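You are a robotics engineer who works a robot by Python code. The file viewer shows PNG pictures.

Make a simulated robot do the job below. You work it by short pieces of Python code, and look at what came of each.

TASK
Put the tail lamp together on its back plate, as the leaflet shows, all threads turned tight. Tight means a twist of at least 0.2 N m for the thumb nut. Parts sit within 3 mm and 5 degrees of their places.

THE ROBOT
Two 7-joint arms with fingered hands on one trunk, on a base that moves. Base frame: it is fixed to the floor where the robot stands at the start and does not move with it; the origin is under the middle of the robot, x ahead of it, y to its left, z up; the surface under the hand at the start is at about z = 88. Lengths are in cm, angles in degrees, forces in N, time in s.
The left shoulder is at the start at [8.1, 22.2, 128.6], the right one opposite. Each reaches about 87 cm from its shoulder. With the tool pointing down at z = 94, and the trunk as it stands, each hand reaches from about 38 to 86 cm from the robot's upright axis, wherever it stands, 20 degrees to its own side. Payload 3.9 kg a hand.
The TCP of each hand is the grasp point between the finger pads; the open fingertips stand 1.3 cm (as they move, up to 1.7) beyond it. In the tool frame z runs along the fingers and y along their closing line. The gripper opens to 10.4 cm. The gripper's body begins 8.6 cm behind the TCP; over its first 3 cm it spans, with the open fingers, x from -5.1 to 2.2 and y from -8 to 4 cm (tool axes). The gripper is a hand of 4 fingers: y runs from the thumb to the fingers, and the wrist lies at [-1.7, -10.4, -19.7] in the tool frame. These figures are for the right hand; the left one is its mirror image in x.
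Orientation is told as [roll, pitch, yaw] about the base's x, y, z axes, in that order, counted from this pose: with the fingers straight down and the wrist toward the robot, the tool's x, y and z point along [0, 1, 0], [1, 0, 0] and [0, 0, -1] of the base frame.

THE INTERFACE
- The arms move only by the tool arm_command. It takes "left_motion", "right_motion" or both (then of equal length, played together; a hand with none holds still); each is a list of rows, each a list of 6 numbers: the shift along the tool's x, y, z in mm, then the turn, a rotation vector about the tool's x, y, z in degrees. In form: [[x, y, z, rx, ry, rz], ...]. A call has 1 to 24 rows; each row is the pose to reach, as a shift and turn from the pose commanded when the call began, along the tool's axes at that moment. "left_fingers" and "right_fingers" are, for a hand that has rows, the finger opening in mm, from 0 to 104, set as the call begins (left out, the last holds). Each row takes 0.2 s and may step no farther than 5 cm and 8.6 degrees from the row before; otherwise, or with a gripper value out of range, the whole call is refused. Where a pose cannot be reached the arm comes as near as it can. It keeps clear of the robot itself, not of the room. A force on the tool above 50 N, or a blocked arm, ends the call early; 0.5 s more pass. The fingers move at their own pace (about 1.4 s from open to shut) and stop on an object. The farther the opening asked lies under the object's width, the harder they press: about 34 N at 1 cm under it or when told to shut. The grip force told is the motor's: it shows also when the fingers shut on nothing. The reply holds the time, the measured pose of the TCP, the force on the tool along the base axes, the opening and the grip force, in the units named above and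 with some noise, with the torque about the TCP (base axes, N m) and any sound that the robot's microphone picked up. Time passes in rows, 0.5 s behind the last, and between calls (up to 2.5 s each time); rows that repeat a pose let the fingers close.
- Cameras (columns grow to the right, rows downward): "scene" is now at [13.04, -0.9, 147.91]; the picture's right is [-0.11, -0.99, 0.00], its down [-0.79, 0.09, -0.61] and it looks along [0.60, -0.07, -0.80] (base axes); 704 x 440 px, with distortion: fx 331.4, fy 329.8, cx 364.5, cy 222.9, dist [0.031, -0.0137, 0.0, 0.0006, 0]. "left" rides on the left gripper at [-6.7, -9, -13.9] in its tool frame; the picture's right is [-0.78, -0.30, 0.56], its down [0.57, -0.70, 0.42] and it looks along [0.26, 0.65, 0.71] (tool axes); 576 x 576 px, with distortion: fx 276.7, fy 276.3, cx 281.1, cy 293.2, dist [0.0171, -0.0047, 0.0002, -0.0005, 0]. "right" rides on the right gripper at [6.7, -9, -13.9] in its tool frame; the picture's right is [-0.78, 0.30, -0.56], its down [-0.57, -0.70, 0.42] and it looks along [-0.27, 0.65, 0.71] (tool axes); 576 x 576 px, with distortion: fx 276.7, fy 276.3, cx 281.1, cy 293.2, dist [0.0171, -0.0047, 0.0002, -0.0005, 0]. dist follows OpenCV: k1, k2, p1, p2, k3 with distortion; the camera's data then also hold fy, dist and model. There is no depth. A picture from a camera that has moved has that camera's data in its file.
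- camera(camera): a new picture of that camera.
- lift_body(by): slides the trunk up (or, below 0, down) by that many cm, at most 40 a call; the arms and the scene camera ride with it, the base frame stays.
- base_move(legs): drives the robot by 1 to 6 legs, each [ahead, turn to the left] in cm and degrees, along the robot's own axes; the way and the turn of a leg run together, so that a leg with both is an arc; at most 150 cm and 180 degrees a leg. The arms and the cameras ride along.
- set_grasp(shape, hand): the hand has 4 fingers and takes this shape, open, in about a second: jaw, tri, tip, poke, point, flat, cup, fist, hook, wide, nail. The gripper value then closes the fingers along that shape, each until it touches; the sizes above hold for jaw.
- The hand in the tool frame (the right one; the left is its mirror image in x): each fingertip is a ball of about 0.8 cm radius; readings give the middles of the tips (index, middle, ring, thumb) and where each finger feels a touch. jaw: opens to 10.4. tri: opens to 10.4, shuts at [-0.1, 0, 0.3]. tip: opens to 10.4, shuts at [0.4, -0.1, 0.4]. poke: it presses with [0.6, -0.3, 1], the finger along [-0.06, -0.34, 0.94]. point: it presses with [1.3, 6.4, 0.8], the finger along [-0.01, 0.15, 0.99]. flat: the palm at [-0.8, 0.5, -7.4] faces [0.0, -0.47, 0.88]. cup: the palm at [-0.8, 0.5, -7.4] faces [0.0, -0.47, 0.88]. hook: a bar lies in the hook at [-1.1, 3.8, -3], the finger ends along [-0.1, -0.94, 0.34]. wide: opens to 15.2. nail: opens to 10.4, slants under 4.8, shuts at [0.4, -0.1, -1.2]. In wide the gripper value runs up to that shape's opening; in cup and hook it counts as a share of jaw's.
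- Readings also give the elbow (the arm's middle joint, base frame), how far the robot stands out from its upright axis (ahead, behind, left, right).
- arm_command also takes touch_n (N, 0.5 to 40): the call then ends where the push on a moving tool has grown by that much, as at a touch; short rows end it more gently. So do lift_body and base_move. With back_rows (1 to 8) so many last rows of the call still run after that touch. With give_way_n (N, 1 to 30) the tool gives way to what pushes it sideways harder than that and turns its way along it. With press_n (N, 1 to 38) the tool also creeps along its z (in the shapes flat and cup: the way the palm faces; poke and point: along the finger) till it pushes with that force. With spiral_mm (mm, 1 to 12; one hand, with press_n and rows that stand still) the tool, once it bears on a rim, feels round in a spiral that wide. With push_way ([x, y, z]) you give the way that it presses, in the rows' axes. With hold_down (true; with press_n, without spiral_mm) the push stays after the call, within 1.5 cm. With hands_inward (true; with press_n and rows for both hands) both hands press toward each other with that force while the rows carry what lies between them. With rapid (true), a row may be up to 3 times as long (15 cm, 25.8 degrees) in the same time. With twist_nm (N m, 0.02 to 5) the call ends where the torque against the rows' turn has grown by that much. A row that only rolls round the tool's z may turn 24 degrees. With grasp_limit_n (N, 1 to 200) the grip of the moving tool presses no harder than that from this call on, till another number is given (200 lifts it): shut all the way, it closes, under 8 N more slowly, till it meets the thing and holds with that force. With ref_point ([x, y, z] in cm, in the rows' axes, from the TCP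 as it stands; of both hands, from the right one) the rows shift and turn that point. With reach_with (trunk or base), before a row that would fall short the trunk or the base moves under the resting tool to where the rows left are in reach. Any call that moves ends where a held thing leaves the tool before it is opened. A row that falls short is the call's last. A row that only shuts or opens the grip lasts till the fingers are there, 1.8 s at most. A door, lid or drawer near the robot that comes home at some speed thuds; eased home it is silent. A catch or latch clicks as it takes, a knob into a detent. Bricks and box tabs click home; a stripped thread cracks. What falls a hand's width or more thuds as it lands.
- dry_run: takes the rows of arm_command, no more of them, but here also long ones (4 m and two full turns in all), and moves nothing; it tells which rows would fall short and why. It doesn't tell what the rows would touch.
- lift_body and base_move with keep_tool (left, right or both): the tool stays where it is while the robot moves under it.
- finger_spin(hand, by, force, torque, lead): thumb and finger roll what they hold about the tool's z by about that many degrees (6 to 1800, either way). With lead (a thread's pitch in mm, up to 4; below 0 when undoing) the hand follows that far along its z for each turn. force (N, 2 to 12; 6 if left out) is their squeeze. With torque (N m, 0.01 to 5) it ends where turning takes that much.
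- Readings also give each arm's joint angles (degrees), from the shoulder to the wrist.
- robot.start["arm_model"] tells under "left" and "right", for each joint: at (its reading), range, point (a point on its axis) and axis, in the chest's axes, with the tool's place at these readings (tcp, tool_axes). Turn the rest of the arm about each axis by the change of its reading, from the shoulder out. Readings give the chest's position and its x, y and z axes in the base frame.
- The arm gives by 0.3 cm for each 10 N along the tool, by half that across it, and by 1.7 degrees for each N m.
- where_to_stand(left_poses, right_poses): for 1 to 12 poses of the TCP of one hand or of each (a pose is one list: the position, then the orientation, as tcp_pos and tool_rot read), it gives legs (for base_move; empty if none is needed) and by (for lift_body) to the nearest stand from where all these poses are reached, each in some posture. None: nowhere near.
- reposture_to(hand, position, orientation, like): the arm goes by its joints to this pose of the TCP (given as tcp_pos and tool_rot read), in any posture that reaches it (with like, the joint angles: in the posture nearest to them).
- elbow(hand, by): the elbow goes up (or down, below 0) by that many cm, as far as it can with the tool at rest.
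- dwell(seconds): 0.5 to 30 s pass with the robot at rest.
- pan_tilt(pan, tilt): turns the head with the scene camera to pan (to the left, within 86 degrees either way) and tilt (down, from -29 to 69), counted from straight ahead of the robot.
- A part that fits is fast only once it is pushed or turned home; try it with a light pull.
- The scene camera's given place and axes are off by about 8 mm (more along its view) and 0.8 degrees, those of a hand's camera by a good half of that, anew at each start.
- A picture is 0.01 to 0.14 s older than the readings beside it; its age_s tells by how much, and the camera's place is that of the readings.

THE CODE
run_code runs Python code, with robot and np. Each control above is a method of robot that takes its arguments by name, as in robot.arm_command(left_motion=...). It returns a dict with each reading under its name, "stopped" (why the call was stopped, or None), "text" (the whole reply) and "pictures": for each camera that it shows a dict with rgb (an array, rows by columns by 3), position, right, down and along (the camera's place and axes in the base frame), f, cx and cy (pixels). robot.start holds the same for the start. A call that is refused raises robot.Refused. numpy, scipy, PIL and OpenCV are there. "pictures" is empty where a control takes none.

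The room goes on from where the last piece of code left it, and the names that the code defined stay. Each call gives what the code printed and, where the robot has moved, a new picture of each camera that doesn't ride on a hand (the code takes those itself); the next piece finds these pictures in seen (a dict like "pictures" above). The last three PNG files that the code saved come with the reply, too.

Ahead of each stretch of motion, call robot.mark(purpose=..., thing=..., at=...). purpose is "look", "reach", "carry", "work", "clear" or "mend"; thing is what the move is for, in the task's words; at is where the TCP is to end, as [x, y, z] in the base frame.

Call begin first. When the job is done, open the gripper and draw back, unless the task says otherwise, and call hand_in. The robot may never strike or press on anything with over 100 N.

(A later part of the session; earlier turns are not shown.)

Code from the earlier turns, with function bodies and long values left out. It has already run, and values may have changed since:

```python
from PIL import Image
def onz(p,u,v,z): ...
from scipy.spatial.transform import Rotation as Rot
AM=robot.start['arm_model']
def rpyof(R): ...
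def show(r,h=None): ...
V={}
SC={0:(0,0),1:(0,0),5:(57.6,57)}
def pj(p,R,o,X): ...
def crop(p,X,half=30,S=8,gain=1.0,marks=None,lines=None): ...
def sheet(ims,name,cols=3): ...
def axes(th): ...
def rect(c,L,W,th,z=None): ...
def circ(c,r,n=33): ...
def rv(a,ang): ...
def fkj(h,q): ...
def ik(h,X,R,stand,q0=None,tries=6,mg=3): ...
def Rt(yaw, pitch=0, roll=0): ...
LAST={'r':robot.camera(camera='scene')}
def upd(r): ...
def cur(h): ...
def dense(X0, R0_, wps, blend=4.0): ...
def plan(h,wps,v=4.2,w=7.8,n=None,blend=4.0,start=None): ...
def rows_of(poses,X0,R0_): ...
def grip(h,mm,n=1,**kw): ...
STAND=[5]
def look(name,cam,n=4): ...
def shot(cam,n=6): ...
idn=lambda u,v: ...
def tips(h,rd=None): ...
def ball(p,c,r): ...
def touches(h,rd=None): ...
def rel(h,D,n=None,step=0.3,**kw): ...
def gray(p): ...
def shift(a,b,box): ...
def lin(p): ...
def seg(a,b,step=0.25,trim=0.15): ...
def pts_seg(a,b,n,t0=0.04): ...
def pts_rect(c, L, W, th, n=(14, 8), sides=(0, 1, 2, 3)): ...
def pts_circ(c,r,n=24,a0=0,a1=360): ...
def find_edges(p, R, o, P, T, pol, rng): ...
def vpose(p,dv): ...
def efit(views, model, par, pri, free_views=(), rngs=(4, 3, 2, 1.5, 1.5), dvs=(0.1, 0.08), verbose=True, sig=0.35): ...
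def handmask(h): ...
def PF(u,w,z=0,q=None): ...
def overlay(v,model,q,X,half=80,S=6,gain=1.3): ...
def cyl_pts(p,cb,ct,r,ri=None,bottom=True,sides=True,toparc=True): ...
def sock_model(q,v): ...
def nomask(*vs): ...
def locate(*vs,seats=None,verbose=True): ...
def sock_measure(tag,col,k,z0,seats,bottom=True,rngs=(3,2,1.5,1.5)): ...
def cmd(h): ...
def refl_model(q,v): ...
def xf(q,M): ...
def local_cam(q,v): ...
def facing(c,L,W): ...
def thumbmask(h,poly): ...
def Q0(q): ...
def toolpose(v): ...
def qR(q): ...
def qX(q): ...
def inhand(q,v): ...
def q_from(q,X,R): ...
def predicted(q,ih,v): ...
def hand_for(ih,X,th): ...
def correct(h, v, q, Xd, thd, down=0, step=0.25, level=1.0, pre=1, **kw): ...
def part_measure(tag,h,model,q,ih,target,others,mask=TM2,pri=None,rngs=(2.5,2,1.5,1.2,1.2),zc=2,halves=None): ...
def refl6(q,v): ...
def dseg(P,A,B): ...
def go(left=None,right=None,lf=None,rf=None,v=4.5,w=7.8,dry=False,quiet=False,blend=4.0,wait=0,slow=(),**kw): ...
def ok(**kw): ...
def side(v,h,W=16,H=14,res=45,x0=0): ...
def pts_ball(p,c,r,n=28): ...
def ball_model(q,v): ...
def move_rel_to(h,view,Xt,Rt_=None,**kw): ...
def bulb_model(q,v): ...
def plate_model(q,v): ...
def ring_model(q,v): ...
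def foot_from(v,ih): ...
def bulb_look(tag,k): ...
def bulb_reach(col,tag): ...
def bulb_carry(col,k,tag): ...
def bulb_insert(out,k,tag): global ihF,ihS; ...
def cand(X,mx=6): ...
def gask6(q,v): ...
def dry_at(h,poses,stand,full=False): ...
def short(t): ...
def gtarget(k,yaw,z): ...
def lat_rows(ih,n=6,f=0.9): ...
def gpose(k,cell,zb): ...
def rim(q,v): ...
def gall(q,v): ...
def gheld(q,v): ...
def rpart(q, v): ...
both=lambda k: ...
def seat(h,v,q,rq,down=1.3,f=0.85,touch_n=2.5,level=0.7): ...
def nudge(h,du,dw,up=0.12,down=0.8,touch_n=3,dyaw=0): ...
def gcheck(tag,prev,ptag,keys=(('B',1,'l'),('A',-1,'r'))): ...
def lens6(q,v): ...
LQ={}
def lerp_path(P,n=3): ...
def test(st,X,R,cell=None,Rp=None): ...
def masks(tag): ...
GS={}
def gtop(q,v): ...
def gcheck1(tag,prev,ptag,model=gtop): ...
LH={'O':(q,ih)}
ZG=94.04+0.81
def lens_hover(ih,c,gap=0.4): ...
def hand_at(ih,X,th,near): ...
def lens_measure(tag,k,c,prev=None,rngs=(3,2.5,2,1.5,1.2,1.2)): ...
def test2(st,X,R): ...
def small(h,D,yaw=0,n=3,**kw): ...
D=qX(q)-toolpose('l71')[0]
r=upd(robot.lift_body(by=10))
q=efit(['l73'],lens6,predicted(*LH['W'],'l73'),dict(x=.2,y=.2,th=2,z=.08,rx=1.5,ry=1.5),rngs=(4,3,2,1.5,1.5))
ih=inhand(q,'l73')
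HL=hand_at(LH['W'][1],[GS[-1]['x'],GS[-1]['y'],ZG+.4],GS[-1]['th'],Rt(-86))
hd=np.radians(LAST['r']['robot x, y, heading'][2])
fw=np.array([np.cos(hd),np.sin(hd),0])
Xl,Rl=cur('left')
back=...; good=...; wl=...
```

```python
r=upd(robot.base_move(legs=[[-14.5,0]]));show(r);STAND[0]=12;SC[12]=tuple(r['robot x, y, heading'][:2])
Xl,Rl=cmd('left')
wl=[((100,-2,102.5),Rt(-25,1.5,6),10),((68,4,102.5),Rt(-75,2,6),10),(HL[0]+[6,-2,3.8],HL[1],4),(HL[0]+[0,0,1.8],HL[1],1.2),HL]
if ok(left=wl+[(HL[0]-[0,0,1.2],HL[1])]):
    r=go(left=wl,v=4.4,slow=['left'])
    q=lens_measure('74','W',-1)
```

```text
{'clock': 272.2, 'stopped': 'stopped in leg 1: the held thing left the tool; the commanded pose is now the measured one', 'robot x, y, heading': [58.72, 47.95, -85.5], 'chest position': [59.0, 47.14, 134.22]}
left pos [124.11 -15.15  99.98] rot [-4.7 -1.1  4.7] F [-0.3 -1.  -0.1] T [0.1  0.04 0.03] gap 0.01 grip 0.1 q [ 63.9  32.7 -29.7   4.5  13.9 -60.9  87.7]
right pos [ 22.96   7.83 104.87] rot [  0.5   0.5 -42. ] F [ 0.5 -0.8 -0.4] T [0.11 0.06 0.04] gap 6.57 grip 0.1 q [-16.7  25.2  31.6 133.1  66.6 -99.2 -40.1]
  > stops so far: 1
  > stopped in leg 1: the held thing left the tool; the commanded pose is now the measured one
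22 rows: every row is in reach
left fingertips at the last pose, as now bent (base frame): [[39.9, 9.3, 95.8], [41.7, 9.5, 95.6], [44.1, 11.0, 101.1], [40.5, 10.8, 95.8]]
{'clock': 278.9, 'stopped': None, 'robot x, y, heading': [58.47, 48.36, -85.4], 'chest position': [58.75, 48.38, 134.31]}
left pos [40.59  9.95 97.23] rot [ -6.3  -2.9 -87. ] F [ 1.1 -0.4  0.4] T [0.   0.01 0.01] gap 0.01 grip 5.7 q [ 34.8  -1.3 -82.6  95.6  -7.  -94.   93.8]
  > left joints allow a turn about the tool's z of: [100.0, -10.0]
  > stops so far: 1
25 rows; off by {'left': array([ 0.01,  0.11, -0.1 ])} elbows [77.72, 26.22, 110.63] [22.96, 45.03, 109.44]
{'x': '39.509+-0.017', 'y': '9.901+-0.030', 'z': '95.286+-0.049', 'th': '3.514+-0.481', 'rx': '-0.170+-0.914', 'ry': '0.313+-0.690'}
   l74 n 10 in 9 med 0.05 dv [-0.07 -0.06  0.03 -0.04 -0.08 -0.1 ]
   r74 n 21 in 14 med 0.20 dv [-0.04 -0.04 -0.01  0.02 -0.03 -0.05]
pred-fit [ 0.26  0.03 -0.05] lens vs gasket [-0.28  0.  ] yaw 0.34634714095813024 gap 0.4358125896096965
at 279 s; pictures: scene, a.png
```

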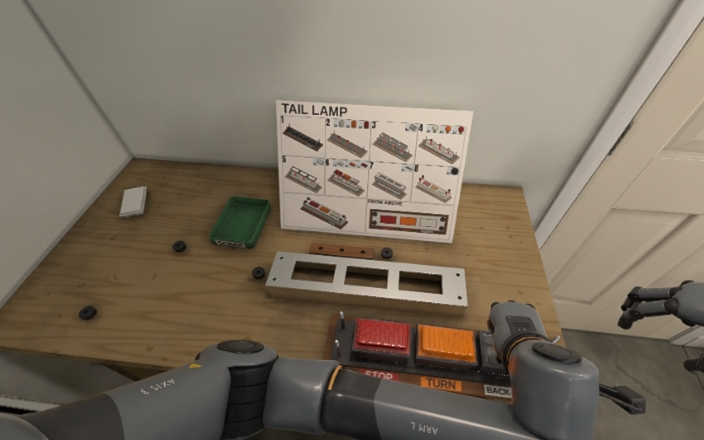

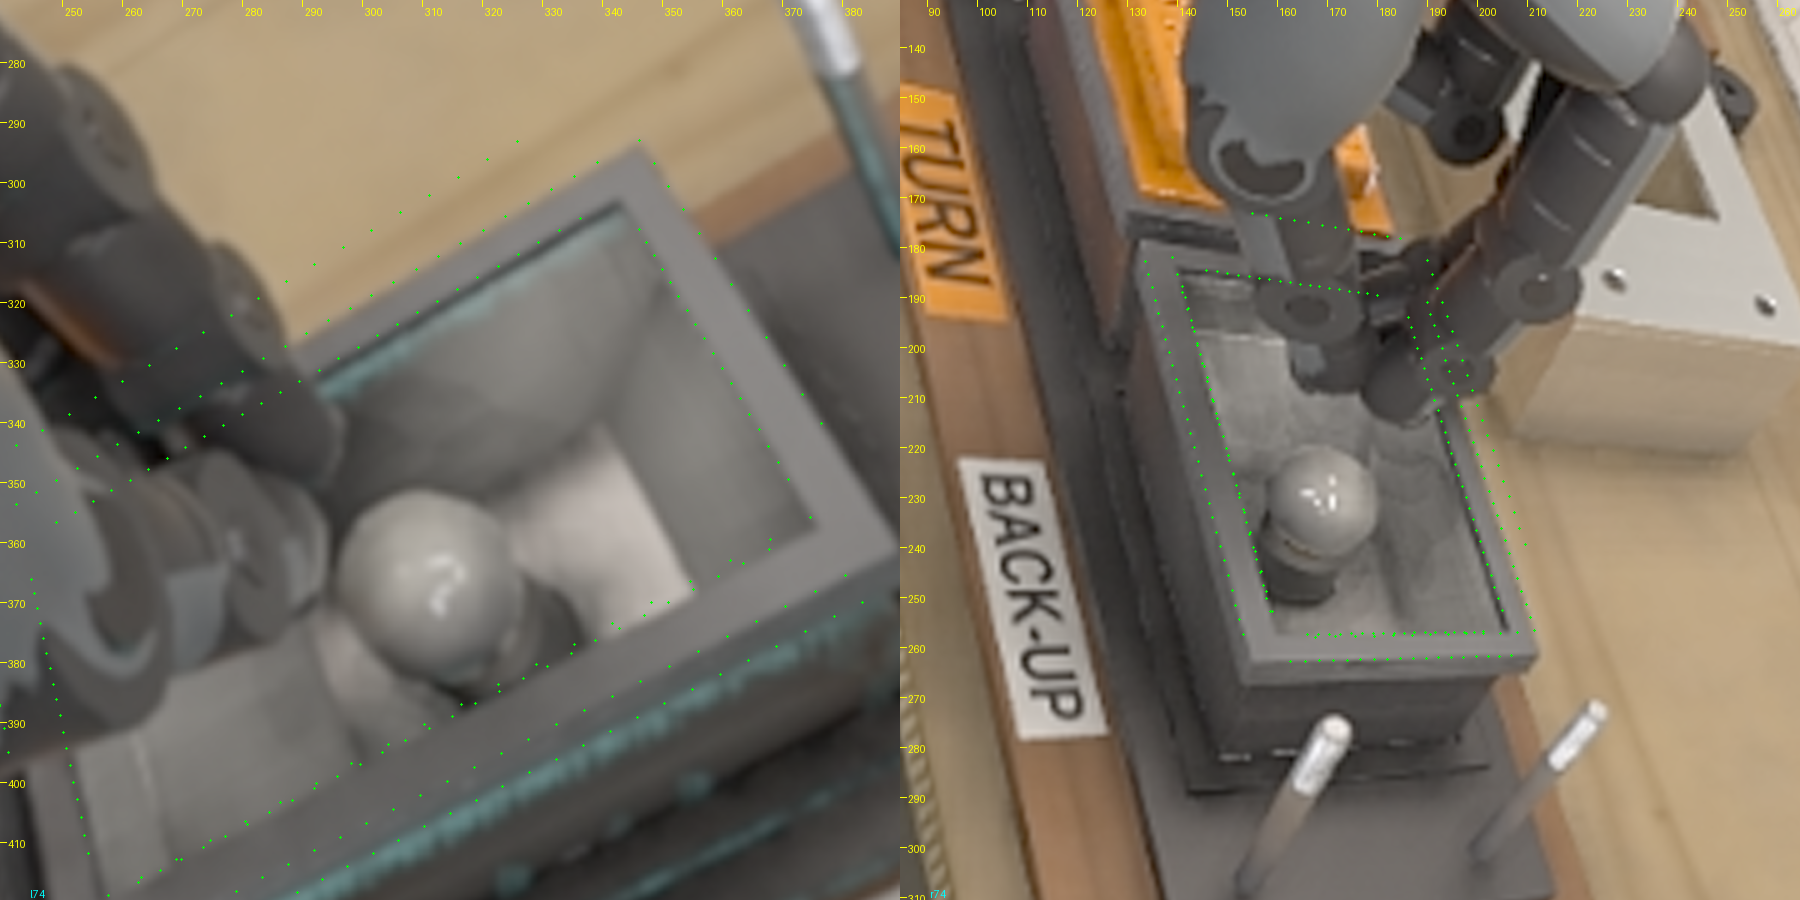

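```python
look('s74','scene',10);locate('s74',seats=[])
print(LAST['r']['text'][-400:])
p=V['s74'];print(onz(p,133,201,89))
sheet([crop(p,(133,201),25,16,1.3),crop(V['s61'] if 0 else V['s70'],(172,185),25,16,1.3)],'a.png',2)
```

```text
{}
   s74 n 92 in 65 med 0.15 dv [-0.07  0.02  0.02 -0.01 -0.05  0.04]
3]
right_elbow: [22.96, 45.03, 109.44]
left joints allow a turn about the tool's z of: [100.0, -10.0]
trunk travel left (down, up): [-79.5, 14.5]
robot x, y, heading: [58.47, 48.36, -85.4]
stands out: [43.2, 23.5, 28.9, 52.1]
chest position: [58.75, 48.38, 134.31]
chest axes: [[0.0812, -0.9967, -0.0003], [0.9967, 0.0812, 0.0001], [-0.0001, -0.0003, 1.0]]
head pan, tilt: [5.9, 49.9]
stops so far: 1
[131.72 -15.27  89.  ]
at 279 s; pictures: a.png
```

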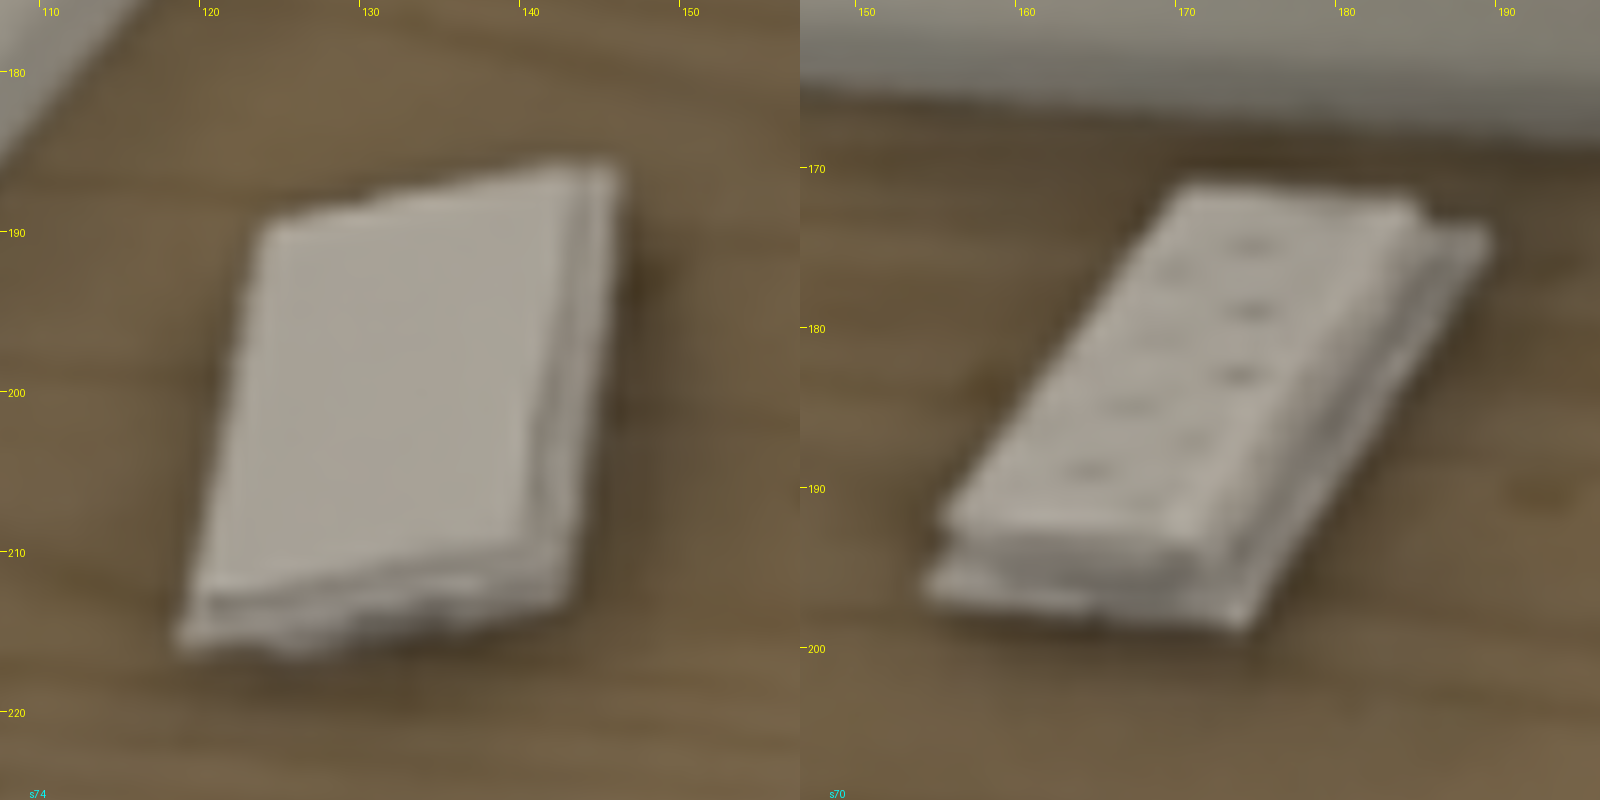

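```python
C4=np.array([onz(p,*uv,90.03) for uv in [(123.8,189.6),(143,185.8),(140,209),(120,212.7)]]);print(C4,C4.mean(0),[np.linalg.norm(C4[i]-C4[(i+1)%4]) for i in range(4)])
d=(C4[3]+C4[2]-C4[0]-C4[1]);thU=np.degrees(np.arctan2(d[1],d[0]));print(thU)
def lensU(q,v):
    c=local_cam(q,v);f=facing(c,8.5,4.4);nf=[i for i in range(4) if i not in f];M=[]
    if f: M.append((*pts_rect([0,0,1.33],9.6,5.41,0,(20,12),f),1,4))
    for i in nf:
        d=(abs(c[0]-(4.8 if i==0 else -4.8)) if i%2==0 else abs(c[1]-(2.7 if i==1 else -2.7)))/c[2]
        M.append((*(pts_rect([0,0,1.63],9.6,5.41,0,(20,12),[i]) if d<1 else pts_rect([0,0,2.03],8.8,4.6,0,(20,12),[i])),1,4))
    return xf(q,M)
QU=efit(['s74'],lensU,Q0(dict(x=C4.mean(0)[0],y=C4.mean(0)[1],z=88.0,th=thU,rx=0,ry=0)),dict(x=.5,y=.5,th=3),rngs=(2,1.5,1.2))
print(AM['left']['range'],AM['right']['range'])
XU=np.array([QU['x']-.4,QU['y'],89.7])
for st in [(58.47,48.36,-85.4,134.2),(58.9,43,-85.4,134.2),(59.2,40,-85.4,134.2),(59.3,38.5,-85.4,134.2),(58.47,48.36,-85.4,124),(58.8,45,-85.4,124)]:
    print(st,[round(ik('left',XU,Rt(QU['th']-180,0,r_),st)[0],2) for r_ in (0,10)])
sheet([overlay('s74',lensU,QU,qX(QU)+[0,0,1.5],25,16,1.3)],'a.png',1)
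```

```text
[[135.54 -17.87  90.03]
 [131.41 -20.09  90.03]
 [127.13 -12.25  90.03]
 [131.27 -10.24  90.03]] [131.34 -15.11  90.03] [np.float64(4.688738953563416), np.float64(8.936120822012981), np.float64(4.606789084869403), np.float64(8.744441498395451)]
118.95128689612619
{'x': '131.290+-0.029', 'y': '-15.178+-0.043', 'th': '118.175+-0.464'}
   s74 n 60 in 60 med 0.07 dv [-0.07  0.02  0.02 -0.01 -0.05  0.04]
[[-66.0, 170.0], [-23.0, 147.0], [-147.0, 147.0], [2.0, 144.0], [-164.0, 164.0], [-115.0, 115.0], [-172.0, 172.0]] [[-66.0, 170.0], [-23.0, 147.0], [-147.0, 147.0], [2.0, 144.0], [-164.0, 164.0], [-115.0, 115.0], [-172.0, 172.0]]
(58.47, 48.36, -85.4, 134.2) [np.float64(6.54), np.float64(6.87)]
(58.9, 43, -85.4, 134.2) [np.float64(2.95), np.float64(4.08)]
(59.2, 40, -85.4, 134.2) [np.float64(0.39), np.float64(2.44)]
(59.3, 38.5, -85.4, 134.2) [np.float64(0.01), np.float64(1.01)]
(58.47, 48.36, -85.4, 124) [np.float64(3.33), np.float64(4.25)]
(58.8, 45, -85.4, 124) [np.float64(0.51), np.float64(2.2)]
at 279 s; pictures: a.png
```

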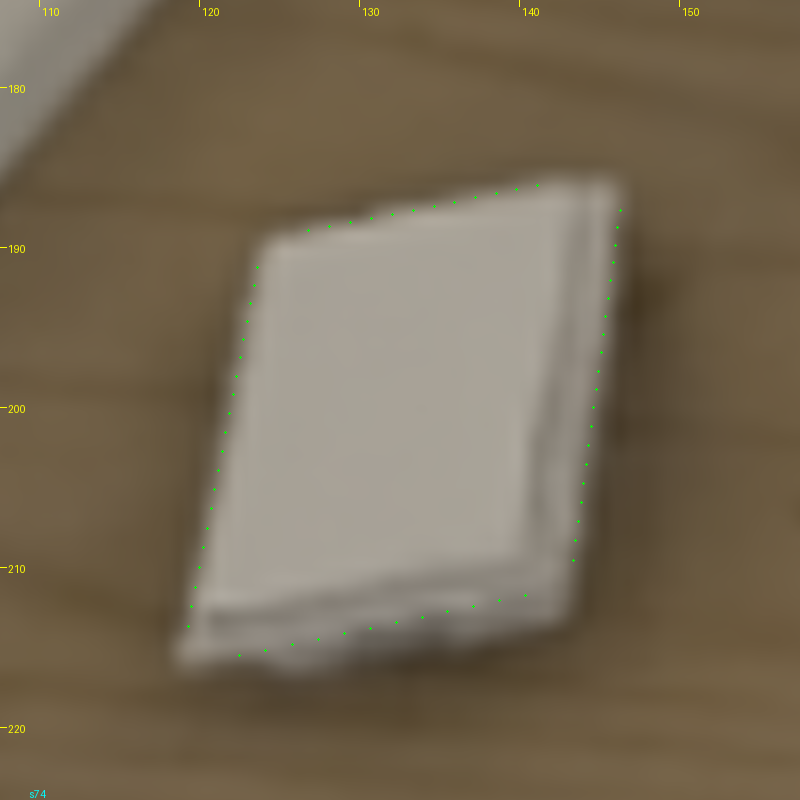

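```python
ST=(58.2,52.5,-85.4,134.2)
def pairRL(yaw,pit,spin):
    Rr_=Rt(yaw,pit,0)@rv([0,0,1],np.radians(spin))
    z=-Rr_[:,2];y=-Rr_[:,0];x=np.cross(y,z)
    return np.stack([x,y,z],1),Rr_
Rl_,Rr_=pairRL(3.7,90,0);print(Rl_.round(2),Rr_.round(2))
lo,hi=np.array(AM['left']['range']).T
ql0=ik('left',XU,Rt(QU['th']-180),(59.3,38.3,-85.4,134.2))[1];qr0=np.array(LAST['r']['right_joint angles']);qr1=np.array([-24.9,13.4,-19.4,135,-6,-72.3,18.5])
print(ql0)
res=[]
for P in [(55,3,112),(60,0,114),(50,0,112),(56,-3,116)]:
  for yaw in (-35,-15,5):
    for pit in (60,75,90):
      for spin in (-40,0,40):
        Rl_,Rr_=pairRL(yaw,pit,spin)
        a=ik('left',np.array(P)-0.6*Rl_[:,2],Rl_,ST,q0=[40,30,-40,90,0,-30,0],tries=2,mg=8);
        if a[0]>.1: continue
        b=ik('right',np.array(P)-0.6*Rr_[:,2],Rr_,ST,q0=qr0,tries=2,mg=8)
        if b[0]>.1: continue
        mg=min(np.minimum(a[1]-lo,hi-a[1]).min(),np.minimum(b[1]-lo,hi-b[1]).min())
        ang=lambda A,B:np.degrees(np.linalg.norm(Rot.from_matrix(A.T@B).as_rotvec()))
        res.append((ang(Rt(-62),Rl_)+ang(Rt(-42),Rr_)+ang(Rr_,Rt(-86.5)),mg,P,yaw,pit,spin,a[1].round(),b[1].round(),a[2][:,2].min().round(),b[2][:,2].min().round()))
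res.sort(key=lambda t:t[0]-2*min(t[1],25))
for t in res[:14]: print(round(t[0]),round(t[1]),*t[2:])
```

```text
[[-0.    0.06 -1.  ]
 [-0.   -1.   -0.06]
 [-1.   -0.    0.  ]] [[-0.06  0.    1.  ]
 [ 1.    0.    0.06]
 [ 0.    1.   -0.  ]]
[ 35.24  43.49   6.05  27.9   42.24 -41.13 -13.12]
248 15 (56, -3, 116) -15 60 40 [  20.    2.   -8.   71.  -80.   69. -134.] [  1.  -8.   4. 125.  60. -64. -16.] 105.0 106.0
248 14 (50, 0, 112) -15 60 40 [  15.    0.  -17.   70.  -78.   62. -141.] [ -5.  -9.  14. 126.  71. -71. -25.] 103.0 105.0
248 11 (55, 3, 112) -15 60 40 [   8.    3.  -13.   79.  -80.   68. -138.] [-13. -12.   3. 132.  64. -66. -25.] 102.0 106.0
248 11 (60, 0, 114) -15 60 40 [  13.    5.   -6.   76.  -79.   74. -135.] [ -7. -12.  -4. 128.  55. -60. -19.] 103.0 106.0
259 16 (56, -3, 116) 5 60 40 [  46.   51.  -64.   95. -148.  -20.   -9.] [ 14.   1.  12. 111.  81. -78. -22.] 111.0 107.0
259 15 (60, 0, 114) 5 60 40 [  40.   57.  -64.   99. -149.  -24.  -10.] [  7.  -3.   5. 115.  76. -75. -23.] 109.0 106.0
281 25 (50, 0, 112) -15 60 0 [ 15.   7. -23.  82. 133. -46.  -1.] [  5.   2.  20. 111.  96. -86. -63.] 100.0 106.0
259 13 (50, 0, 112) 5 60 40 [  39.   40.  -62.   92. -151.  -16.  -18.] [  7.   2.  19. 111.  87. -85. -27.] 107.0 106.0
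281 24 (56, -3, 116) -15 60 0 [ 19.  15. -20.  85. 137. -46.   5.] [ 12.   1.  13. 111.  89. -78. -58.] 104.0 106.0
259 13 (55, 3, 112) 5 60 40 [  33.   49.  -60.  101. -151.  -19.  -17.] [  1.  -3.  11. 119.  82. -82. -26.] 107.0 105.0
250 8 (60, 0, 114) -35 60 40 [  30.    8.  -10.   54.  -73.   92. -141.] [-20. -15. -23. 133.  26. -37.  -7.] 106.0 107.0
250 8 (50, 0, 112) -35 60 40 [  34.    3.  -22.   47.  -67.   81. -146.] [-19. -15.  -1. 136.  50. -50. -21.] 106.0 107.0
250 8 (56, -3, 116) -35 60 40 [  37.    5.  -12.   46.  -71.   88. -141.] [-12. -15. -12. 132.  31. -45.  -7.] 108.0 106.0
270 17 (56, -3, 116) 5 75 40 [  5.  -6. -13. 114.  53. -62.  83.] [ 13.  -6.  18. 105.  91. -79. -28.] 106.0 107.0
at 279 s; pictures: none, as the robot has not moved
```

```python
RUL=Rt(QU['th']-180);hd=np.radians(LAST['r']['robot x, y, heading'][2]);fw=np.array([np.cos(hd),np.sin(hd),0])
Xl,Rl=cmd('left');T_=XU-fw*10.2
wl=[(Xl+[1,0,4.5],Rl,3),((70,4,102.5),Rt(-78),10),((110,2,100),RUL,10),(T_+[0,0,5],RUL)]
robot.mark(purpose='mend',thing='white lens',at=XU.round(1).tolist())
if ok(left=wl) and ok(left=wl+[(T_+[.2,-.3,-.3],RUL)]):
    r=go(left=wl,lf=104)
    if not r['stopped']:
        r=upd(robot.base_move(legs=[[10.2,0]]));show(r,'left');STAND[0]=13;SC[13]=tuple(r['robot x, y, heading'][:2])
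        if not r['stopped']:
            r=go(left=[(XU+[0,0,2.2],RUL)],v=2.5)
            look('l75','left',8);look('s75','scene',6)
            sheet([Image.fromarray(np.asarray(V['l75']['rgb']).astype(np.uint8)).resize((1152,1152),Image.BICUBIC)],'a.png',1)
```

```text
23 rows: every row is in reach
left fingertips at the last pose, as now bent (base frame): [[129.7, -5.7, 94.3], [131.2, -4.7, 94.4], [132.5, -3.2, 101.1], [129.8, -4.4, 94.5]]
24 rows: every row is in reach
left fingertips at the last pose, as now bent (base frame): [[129.9, -6.0, 89.0], [131.3, -5.0, 89.1], [132.7, -3.5, 95.8], [130.0, -4.7, 89.2]]
{'clock': 284.0, 'stopped': None, 'robot x, y, heading': [58.47, 48.36, -85.5], 'chest position': [58.7, 48.23, 134.17]}
left pos [129.95  -4.94  94.66] rot [  0.   -0.1 -62. ] F [ 0.1  0.6 -0.2] T [ 0.   -0.01  0.01] gap 9.64 grip 0.1 q [ 25.6  63.6 -28.5  52.9  65.5 -38.6  12. ]
  > left joints allow a turn about the tool's z of: [10.0, -70.0]
  > stops so far: 1
23 rows; off by {'left': array([-0.12,  0.07, -0.04])} elbows [106.67, 32.86, 123.28] [23.09, 44.96, 109.09]
{'clock': 286.0, 'stopped': None, 'robot x, y, heading': [59.54, 38.61, -85.5], 'chest position': [59.6, 38.45, 134.21]}
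left pos [130.85 -14.81  94.84] rot [  0.    0.  -61.8] F [-0.2  0.5  0. ] T [-0.02 -0.03  0.02] gap 9.64 grip 0.1 q [ 25.5  63.6 -28.6  53.1  65.2 -38.6  12.4]
  > stops so far: 1
{'clock': 288.2, 'stopped': None, 'robot x, y, heading': [59.54, 38.62, -85.5], 'chest position': [59.61, 38.28, 134.06]}
left pos [130.96 -15.31  91.81] rot [  0.    0.  -61.8] F [-0.5  0.  -0.1] T [-0.01  0.    0.02] gap 9.64 grip 0.1 q [ 29.5  58.5 -30.   43.9  66.6 -36.    6.7]
  > left joints allow a turn about the tool's z of: [0.0, -60.0]
  > stops so far: 1
3 rows; off by {'left': array([ 0.07, -0.13, -0.09])} elbows [106.3, 20.56, 122.11] [23.83, 34.73, 109.24]
at 293 s; pictures: scene, a.png
```

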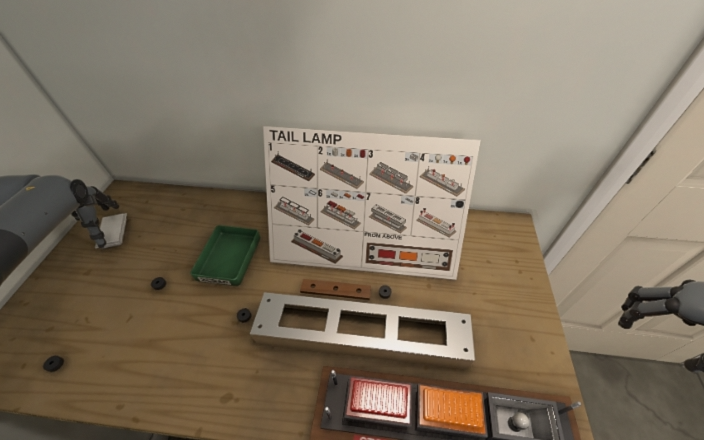

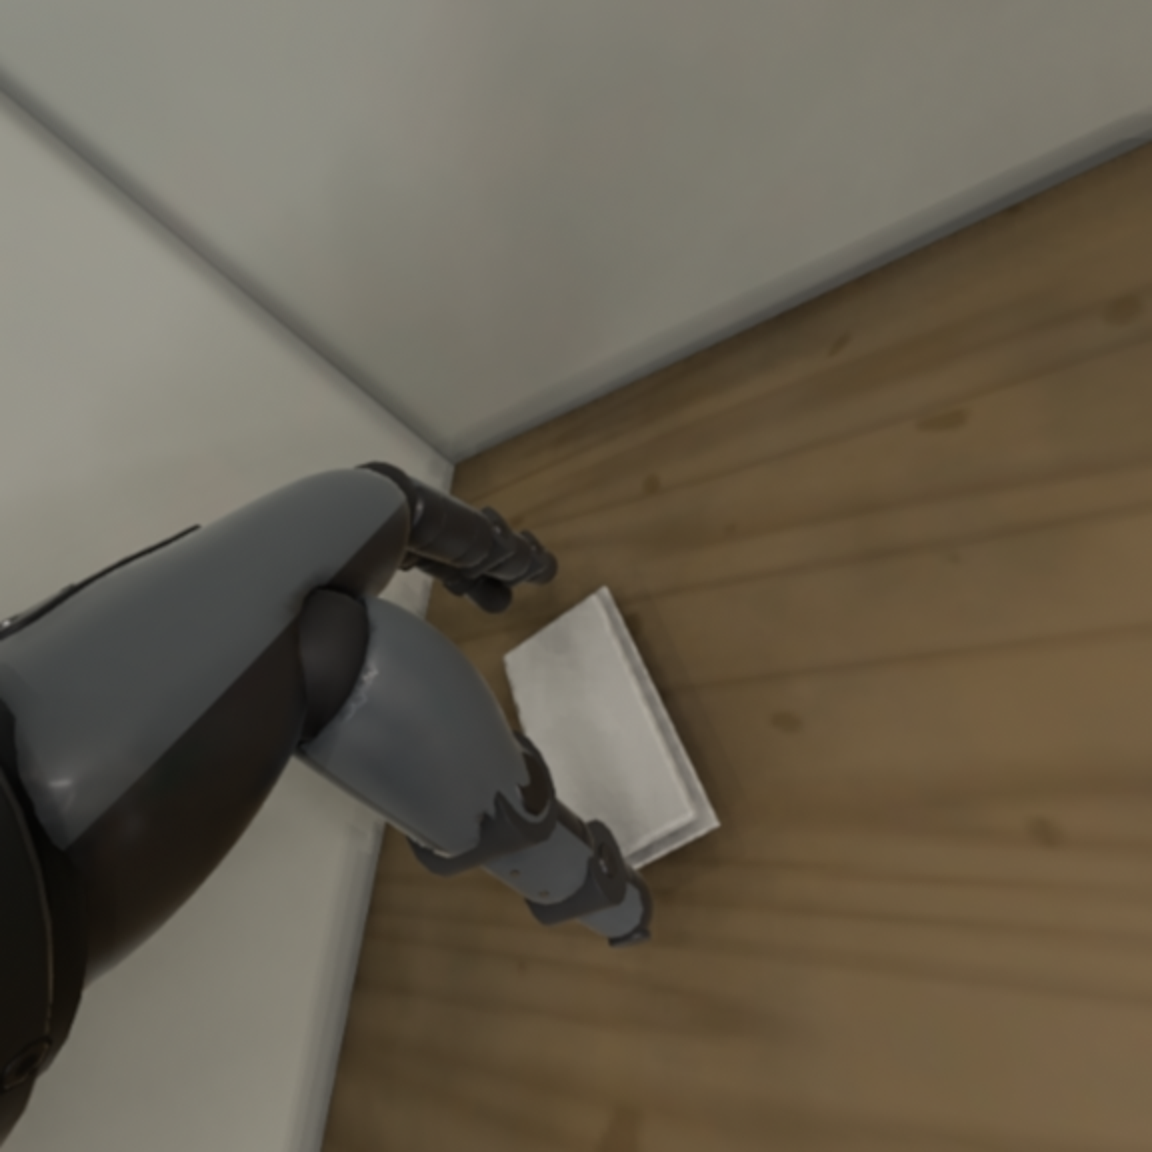

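```python
print(LAST['r']['left_fingertips'],LAST['r']['left_shape'])
TM4=[(0,305),(100,258),(190,226),(210,262),(205,300),(225,315),(250,345),(268,370),(282,400),(305,408),(315,432),(328,445),(328,472),(300,474),(260,460),(205,437),(145,382),(50,500),(0,576)]
V['l75']['mask']=thumbmask('left',TM4)
qU=efit(['l75'],lensU,Q0({**QU,'x':QU['x']-.4}),dict(x=.6,y=.6,th=3,z=.1),rngs=(7,5,3,2,1.5,1.2))
ih=inhand(qU,'l75');print('in tool',ih[0],Rot.from_matrix(ih[1]).as_euler('zyx',degrees=True),'tcp(view)',toolpose('l75')[0])
sheet([overlay('l75',lensU,qU,qX(qU)+[0,0,1.5],100,5,1.3)],'a.png',1)
```

```text
[[-1.19, 5.78, 0.32], [1.14, 5.99, 0.42], [3.03, -0.66, -5.39], [0.0, -6.04, 0.16]] tri
{'x': '130.867+-0.016', 'y': '-15.005+-0.011', 'th': '117.710+-0.155', 'z': '88.037+-0.029'}
   l75 n 44 in 43 med 0.07 dv None
in tool [ 0.03 -0.2   3.96] [  89.47    0.19 -179.86] tcp(view) [130.92 -15.19  92.  ]
at 293 s; pictures: a.png
```

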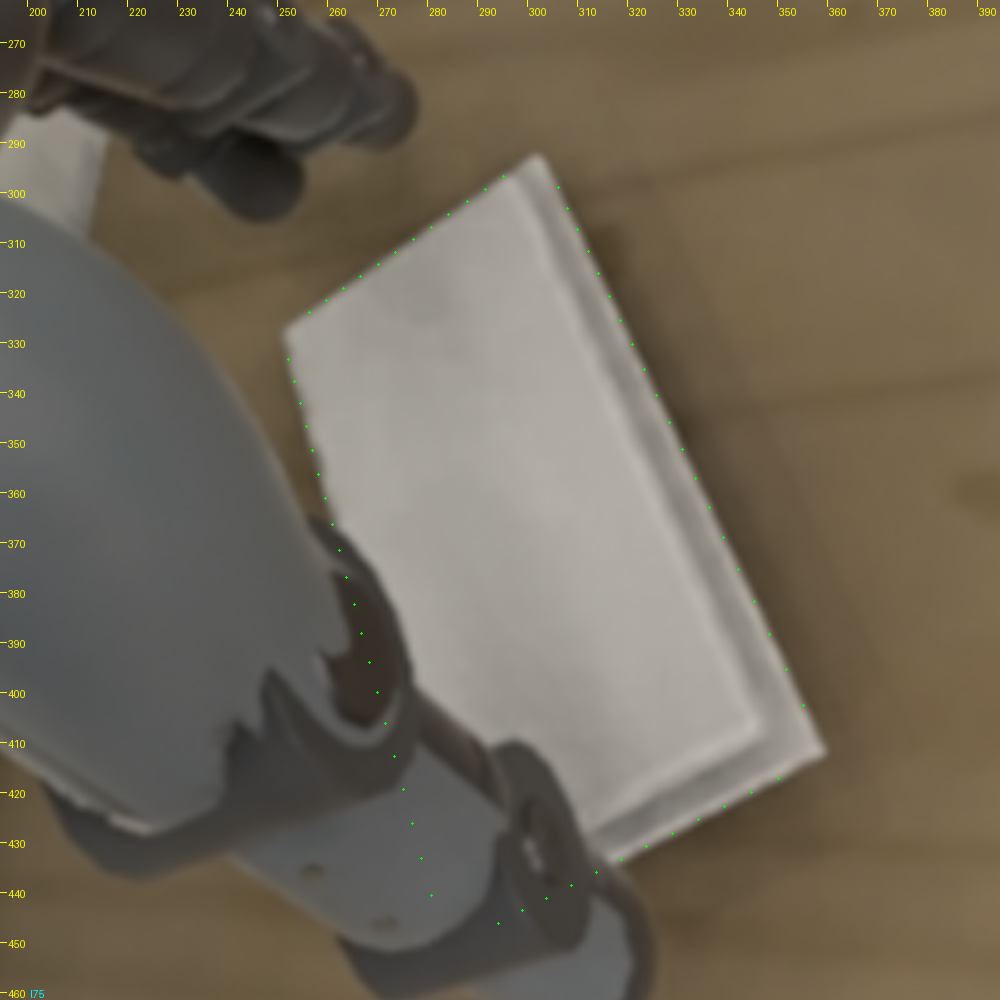

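```python
rows=[[0.2,-0.8,z,0,0,0.4] for z in (8,15,20,23,23,23)]
r=upd(robot.arm_command(left_motion=rows,press_n=2));show(r,'left')
r=upd(robot.arm_command(left_motion=[[0]*6]*2,left_fingers=0,grasp_limit_n=5));show(r,'left');print(r['left_fingertips'])
look('l76','left',4);V['l76']['mask']=thumbmask('left',TM4)
qU=efit(['l76'],lensU,Q0(qU),dict(x=.3,y=.3,th=2,z=.1,rx=1,ry=1),rngs=(4,3,2,1.5,1.2))
ihU=inhand(qU,'l76');print('in tool',ihU[0],Rot.from_matrix(ihU[1]).as_euler('zyx',degrees=True),'tcp(view)',toolpose('l76')[0])
sheet([overlay('l76',lensU,qU,qX(qU)+[0,0,1.5],100,5,1.5)],'a.png',1)
```

```text
{'clock': 296.8, 'stopped': None, 'robot x, y, heading': [59.54, 38.62, -85.5], 'chest position': [59.57, 38.33, 134.07]}
left pos [130.92 -15.25  89.18] rot [  0.1  -0.4 -62.3] F [-0.2 -0.1  1.4] T [-0.04 -0.04  0.  ] gap 9.64 grip 0.0 q [ 33.9  53.5 -30.5  33.2  70.4 -33.3  -2.3]
  > left_mean force: [0.45, 0.31, 1.08]
  > left_touch: [-, [1.02, 6.33, 1.3], -, -]
  > right_mean force: [0.14, -0.03, -0.24]
  > left joints allow a turn about the tool's z of: [0.0, 0.0]
  > stops so far: 1
{'clock': 297.9, 'stopped': None, 'robot x, y, heading': [59.54, 38.62, -85.5], 'chest position': [59.58, 38.32, 134.07]}
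left pos [130.94 -15.28  89.19] rot [  0.1  -0.4 -62.3] F [0.1 0.7 2.8] T [-0.11 -0.07  0.04] gap 9.15 grip 4.5 q [ 33.8  53.5 -30.5  33.3  70.3 -33.2  -2.2]
  > left_mean force: [0.31, -0.55, 2.05]
  > left_touch: [[-1.19, 4.92, -0.34], [1.13, 5.5, 0.97], -, [-0.03, -4.76, -0.44]]
  > right_mean force: [0.11, 0.03, 0.16]
  > left joints allow a turn about the tool's z of: [0.0, 0.0]
  > stops so far: 1
[[-1.19, 5.78, 0.32], [1.1, 5.41, 0.37], [3.03, -0.66, -5.39], [-0.04, -5.47, 0.15]]
{'x': '130.904+-0.051', 'y': '-15.250+-0.038', 'th': '116.844+-0.228', 'z': '88.038+-0.081', 'rx': '0.231+-0.589', 'ry': '-0.557+-0.543'}
   l76 n 37 in 37 med 0.08 dv None
in tool [ 0.04 -0.04  1.18] [  89.15   -0.42 -179.7 ] tcp(view) [130.88 -15.3   89.22]
at 298 s; pictures: scene, a.png
```

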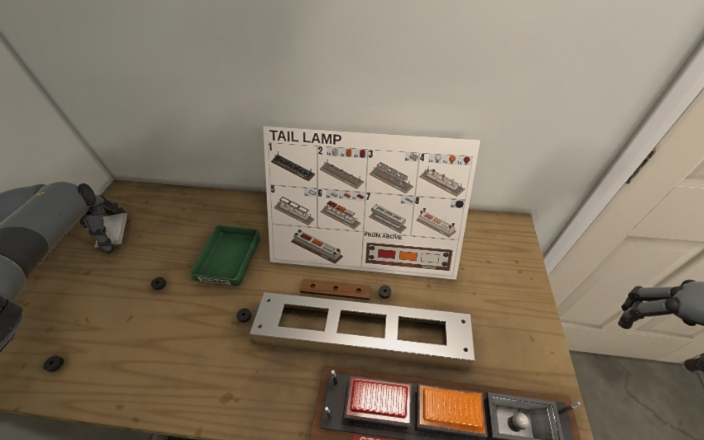

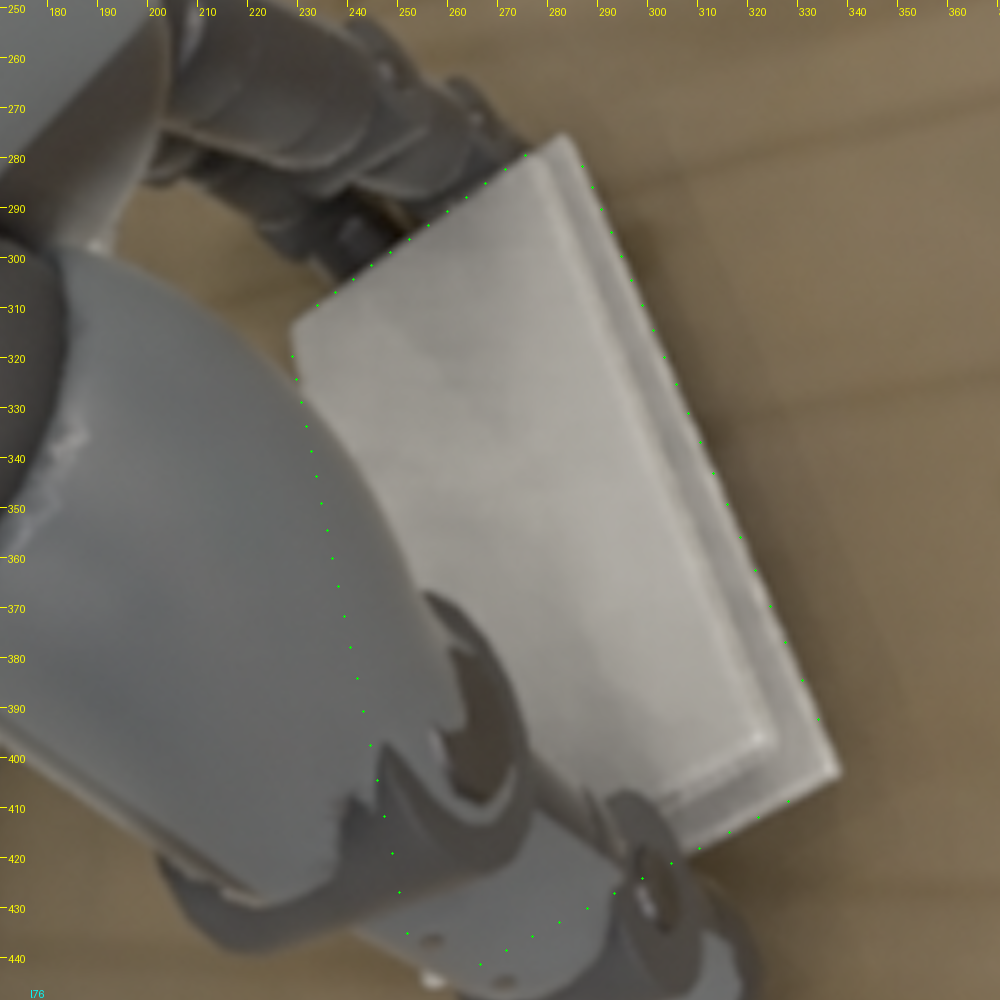

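```python
r=upd(robot.arm_command(left_motion=[[0,0,-6,0,0,0],[0,-1,-14,0,0,0],[0,-3,-20,0,0,0]]));show(r,'left');print(r['left_fingertips'])
for t in ('77','78','79'):
    look('l'+t,'left',6);V['l'+t]['mask']=thumbmask('left',TM4)
    qU=efit(['l'+t],lensU,predicted(qU,ihU,'l'+t),dict(x=.2,y=.2,th=2,z=.2,rx=3,ry=2),rngs=(4,3,2,1.5,1.2),verbose=False)
    ihU=inhand(qU,'l'+t);print(t,'in tool',ihU[0],Rot.from_matrix(ihU[1]).as_euler('zyx',degrees=True))
sheet([overlay('l'+t,lensU,qU,qX(qU)+[0,0,1.5],100,5,1.5)],'a.png',1)
print(np.abs(np.asarray(V['l79']['rgb'],float)-V['l77']['rgb'])[270:420,220:340].mean())
```

```text
{'clock': 298.9, 'stopped': None, 'robot x, y, heading': [59.54, 38.62, -85.5], 'chest position': [59.63, 38.3, 134.06]}
left pos [130.81 -14.82  91.21] rot [  0.1   0.  -62.3] F [-0.8 -0.3  0. ] T [ 0.01 -0.01  0.04] gap 9.28 grip 5.3 q [ 28.4  58.2 -29.3  44.3  66.4 -35.4   6.1]
  > left_touch: [[-1.18, 4.82, -0.04], [1.08, 4.97, -0.14], -, [0.06, -4.79, -0.27]]
  > left joints allow a turn about the tool's z of: [0.0, -60.0]
  > stops so far: 1
[[-1.19, 5.59, 0.48], [1.1, 5.32, 0.38], [2.98, -0.74, -6.11], [0.13, -5.52, 0.37]]
77 in tool [ 0.06 -0.08  1.21] [  88.79   -2.4  -179.96]
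78 in tool [ 0.12 -0.08  1.21] [  88.87   -3.78 -179.75]
79 in tool [ 0.17 -0.08  1.22] [  88.95   -5.2  -179.49]
0.457783950617284
at 299 s; pictures: scene, a.png
```

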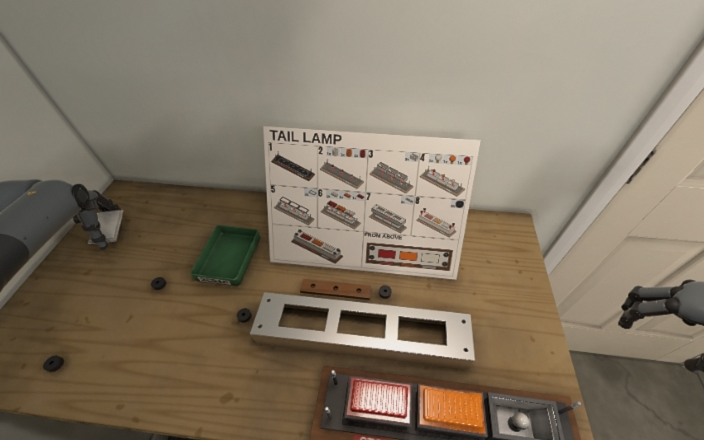

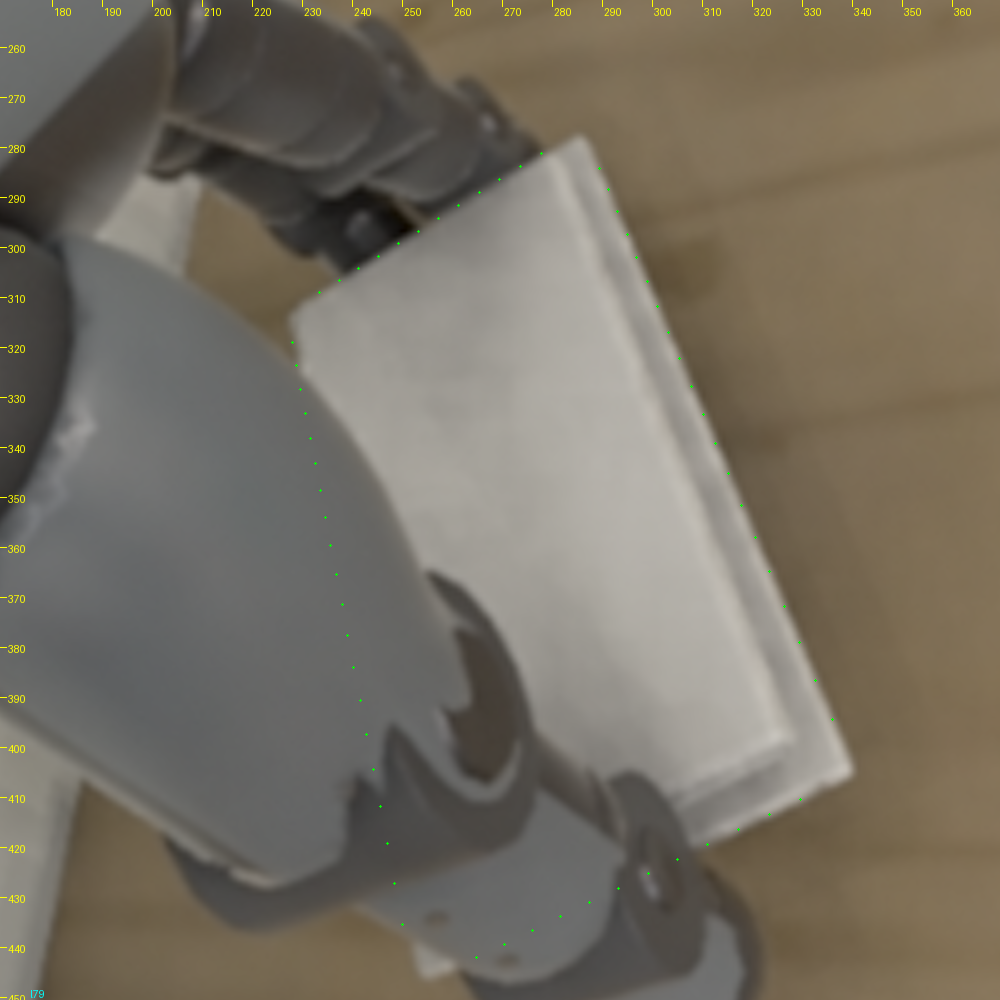

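```python
r=upd(robot.dwell(seconds=2));show(r,'left');print(r['left_fingertips'])
look('l80','left',6);V['l80']['mask']=thumbmask('left',TM4)
for v in ('l79','l80'):
    qq=predicted(qU,ihU,v)
    for it in range(2): qq=efit([v],lensU,Q0(qq),dict(x=.4,y=.4,th=4,z=.3,rx=6,ry=6),rngs=(3,2,1.5,1.2),verbose=False)
    ih_=inhand(qq,v);print(v,'in tool',ih_[0],Rot.from_matrix(ih_[1]).as_euler('zyx',degrees=True),'flange centre in tool',ih_[0]+ih_[1]@[0,0,1.48])
print(np.abs(np.asarray(V['l79']['rgb'],float)-V['l80']['rgb'])[270:420,220:340].mean())
sheet([overlay('l80',lensU,qq,qX(qq)+[0,0,1.5],100,5,1.5)],'a.png',1)
```

```text
{'clock': 300.9, 'stopped': None, 'robot x, y, heading': [59.54, 38.62, -85.5], 'chest position': [59.63, 38.28, 134.06]}
left pos [130.8  -14.86  91.22] rot [  0.1   0.  -62.3] F [ 0.1 -0.3  0. ] T [-0.01  0.02 -0.02] gap 9.22 grip 4.7 q [ 28.5  58.1 -29.3  44.2  66.5 -35.4   5.9]
  > left_mean force: [-0.06, 0.02, -0.28]
  > left_touch: [[-1.07, 4.75, 0.32], [1.0, 4.74, -0.11], -, [0.01, -4.8, -0.29]]
  > right_mean force: [-0.09, 0.18, -0.06]
  > stops so far: 1
[[-1.21, 5.42, 0.41], [1.1, 5.32, 0.38], [2.99, -0.55, -6.26], [0.02, -5.5, 0.18]]
l79 in tool [ 0.2  -0.06  1.24] [  88.96   -5.88 -179.54] flange centre in tool [ 0.05 -0.05 -0.23]
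l80 in tool [ 0.49 -0.17  1.25] [  88.91  -17.85 -177.4 ] flange centre in tool [ 0.04 -0.1  -0.16]
5.950342592592593
at 301 s; pictures: scene, a.png
```

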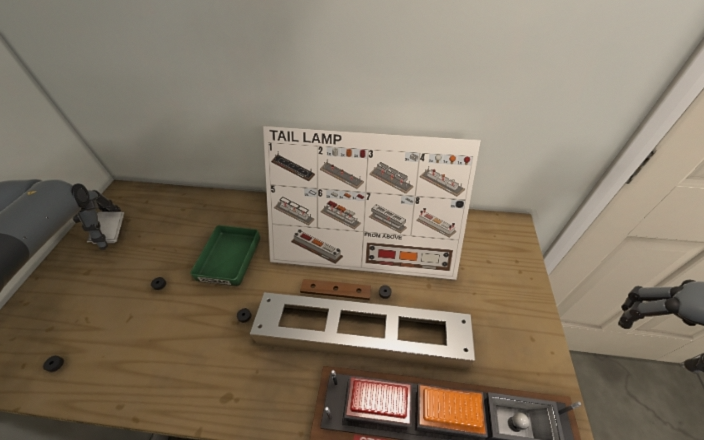

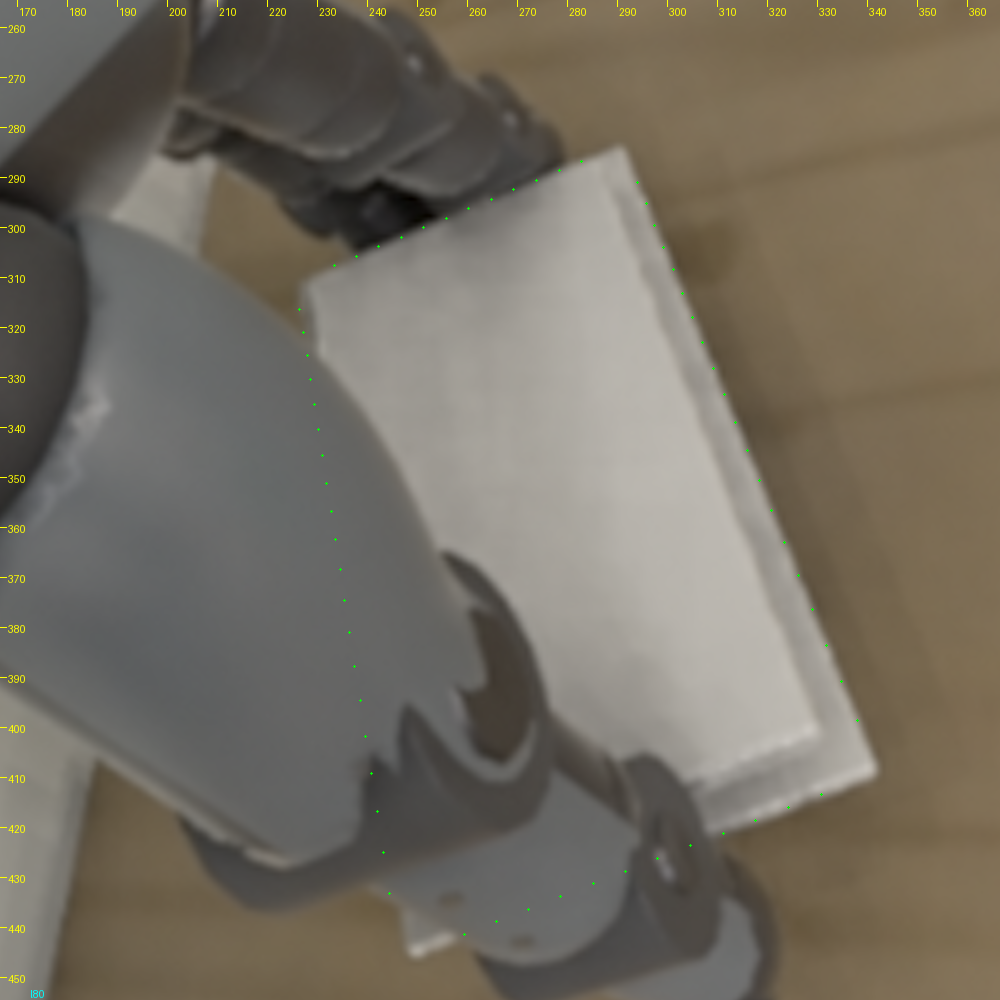

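```python
robot.mark(purpose='mend',thing='white lens',at=[122,3,89.4])
r=upd(robot.arm_command(left_motion=[[0,0,8,0,0,0],[0,0,14,0,0,0],[0,0,17,0,0,0],[0,0,18,0,0,0]]));show(r,'left');print(r['left_fingertips'])
look('l81','left',6);V['l81']['mask']=thumbmask('left',TM4)
qq=Q0({**qU,'x':toolpose('l81')[0][0],'y':toolpose('l81')[0][1],'z':88.03,'rx':0,'ry':0})
for it in range(2): qq=efit(['l81'],lensU,Q0(qq),dict(x=.4,y=.4,th=4,z=.3,rx=6,ry=6),rngs=(5,3,2,1.5,1.2),verbose=False)
ih_=inhand(qq,'l81');print('in tool',ih_[0],Rot.from_matrix(ih_[1]).as_euler('zyx',degrees=True),'flange centre in tool',ih_[0]+ih_[1]@[0,0,1.48],qX(qq))
sheet([overlay('l81',lensU,qq,qX(qq)+[0,0,1.5],100,5,1.5)],'a.png',1)
```

```text
{'clock': 302.2, 'stopped': None, 'robot x, y, heading': [59.54, 38.62, -85.5], 'chest position': [59.46, 38.37, 134.27]}
left pos [130.78 -15.09  89.67] rot [  0.1  -0.7 -62.3] F [1.5 1.4 4.9] T [-0.18 -0.03  0.05] gap 9.26 grip 5.4 q [ 31.3  54.9 -29.7  37.5  68.5 -33.3   0.9]
  > left_touch: [[-1.06, 4.82, -0.03], [1.11, 4.87, -0.07], -, [-0.03, -4.74, -0.46]]
  > left joints allow a turn about the tool's z of: [0.0, 0.0]
  > stops so far: 1
[[-1.24, 5.63, 0.36], [1.1, 5.32, 0.38], [2.99, -0.55, -6.26], [0.02, -5.5, 0.18]]
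in tool [0.38 0.03 1.44] [  88.69   -8.83 -179.9 ] flange centre in tool [ 0.15  0.03 -0.02] [131.19 -14.94  88.07]
at 302 s; pictures: scene, a.png
```

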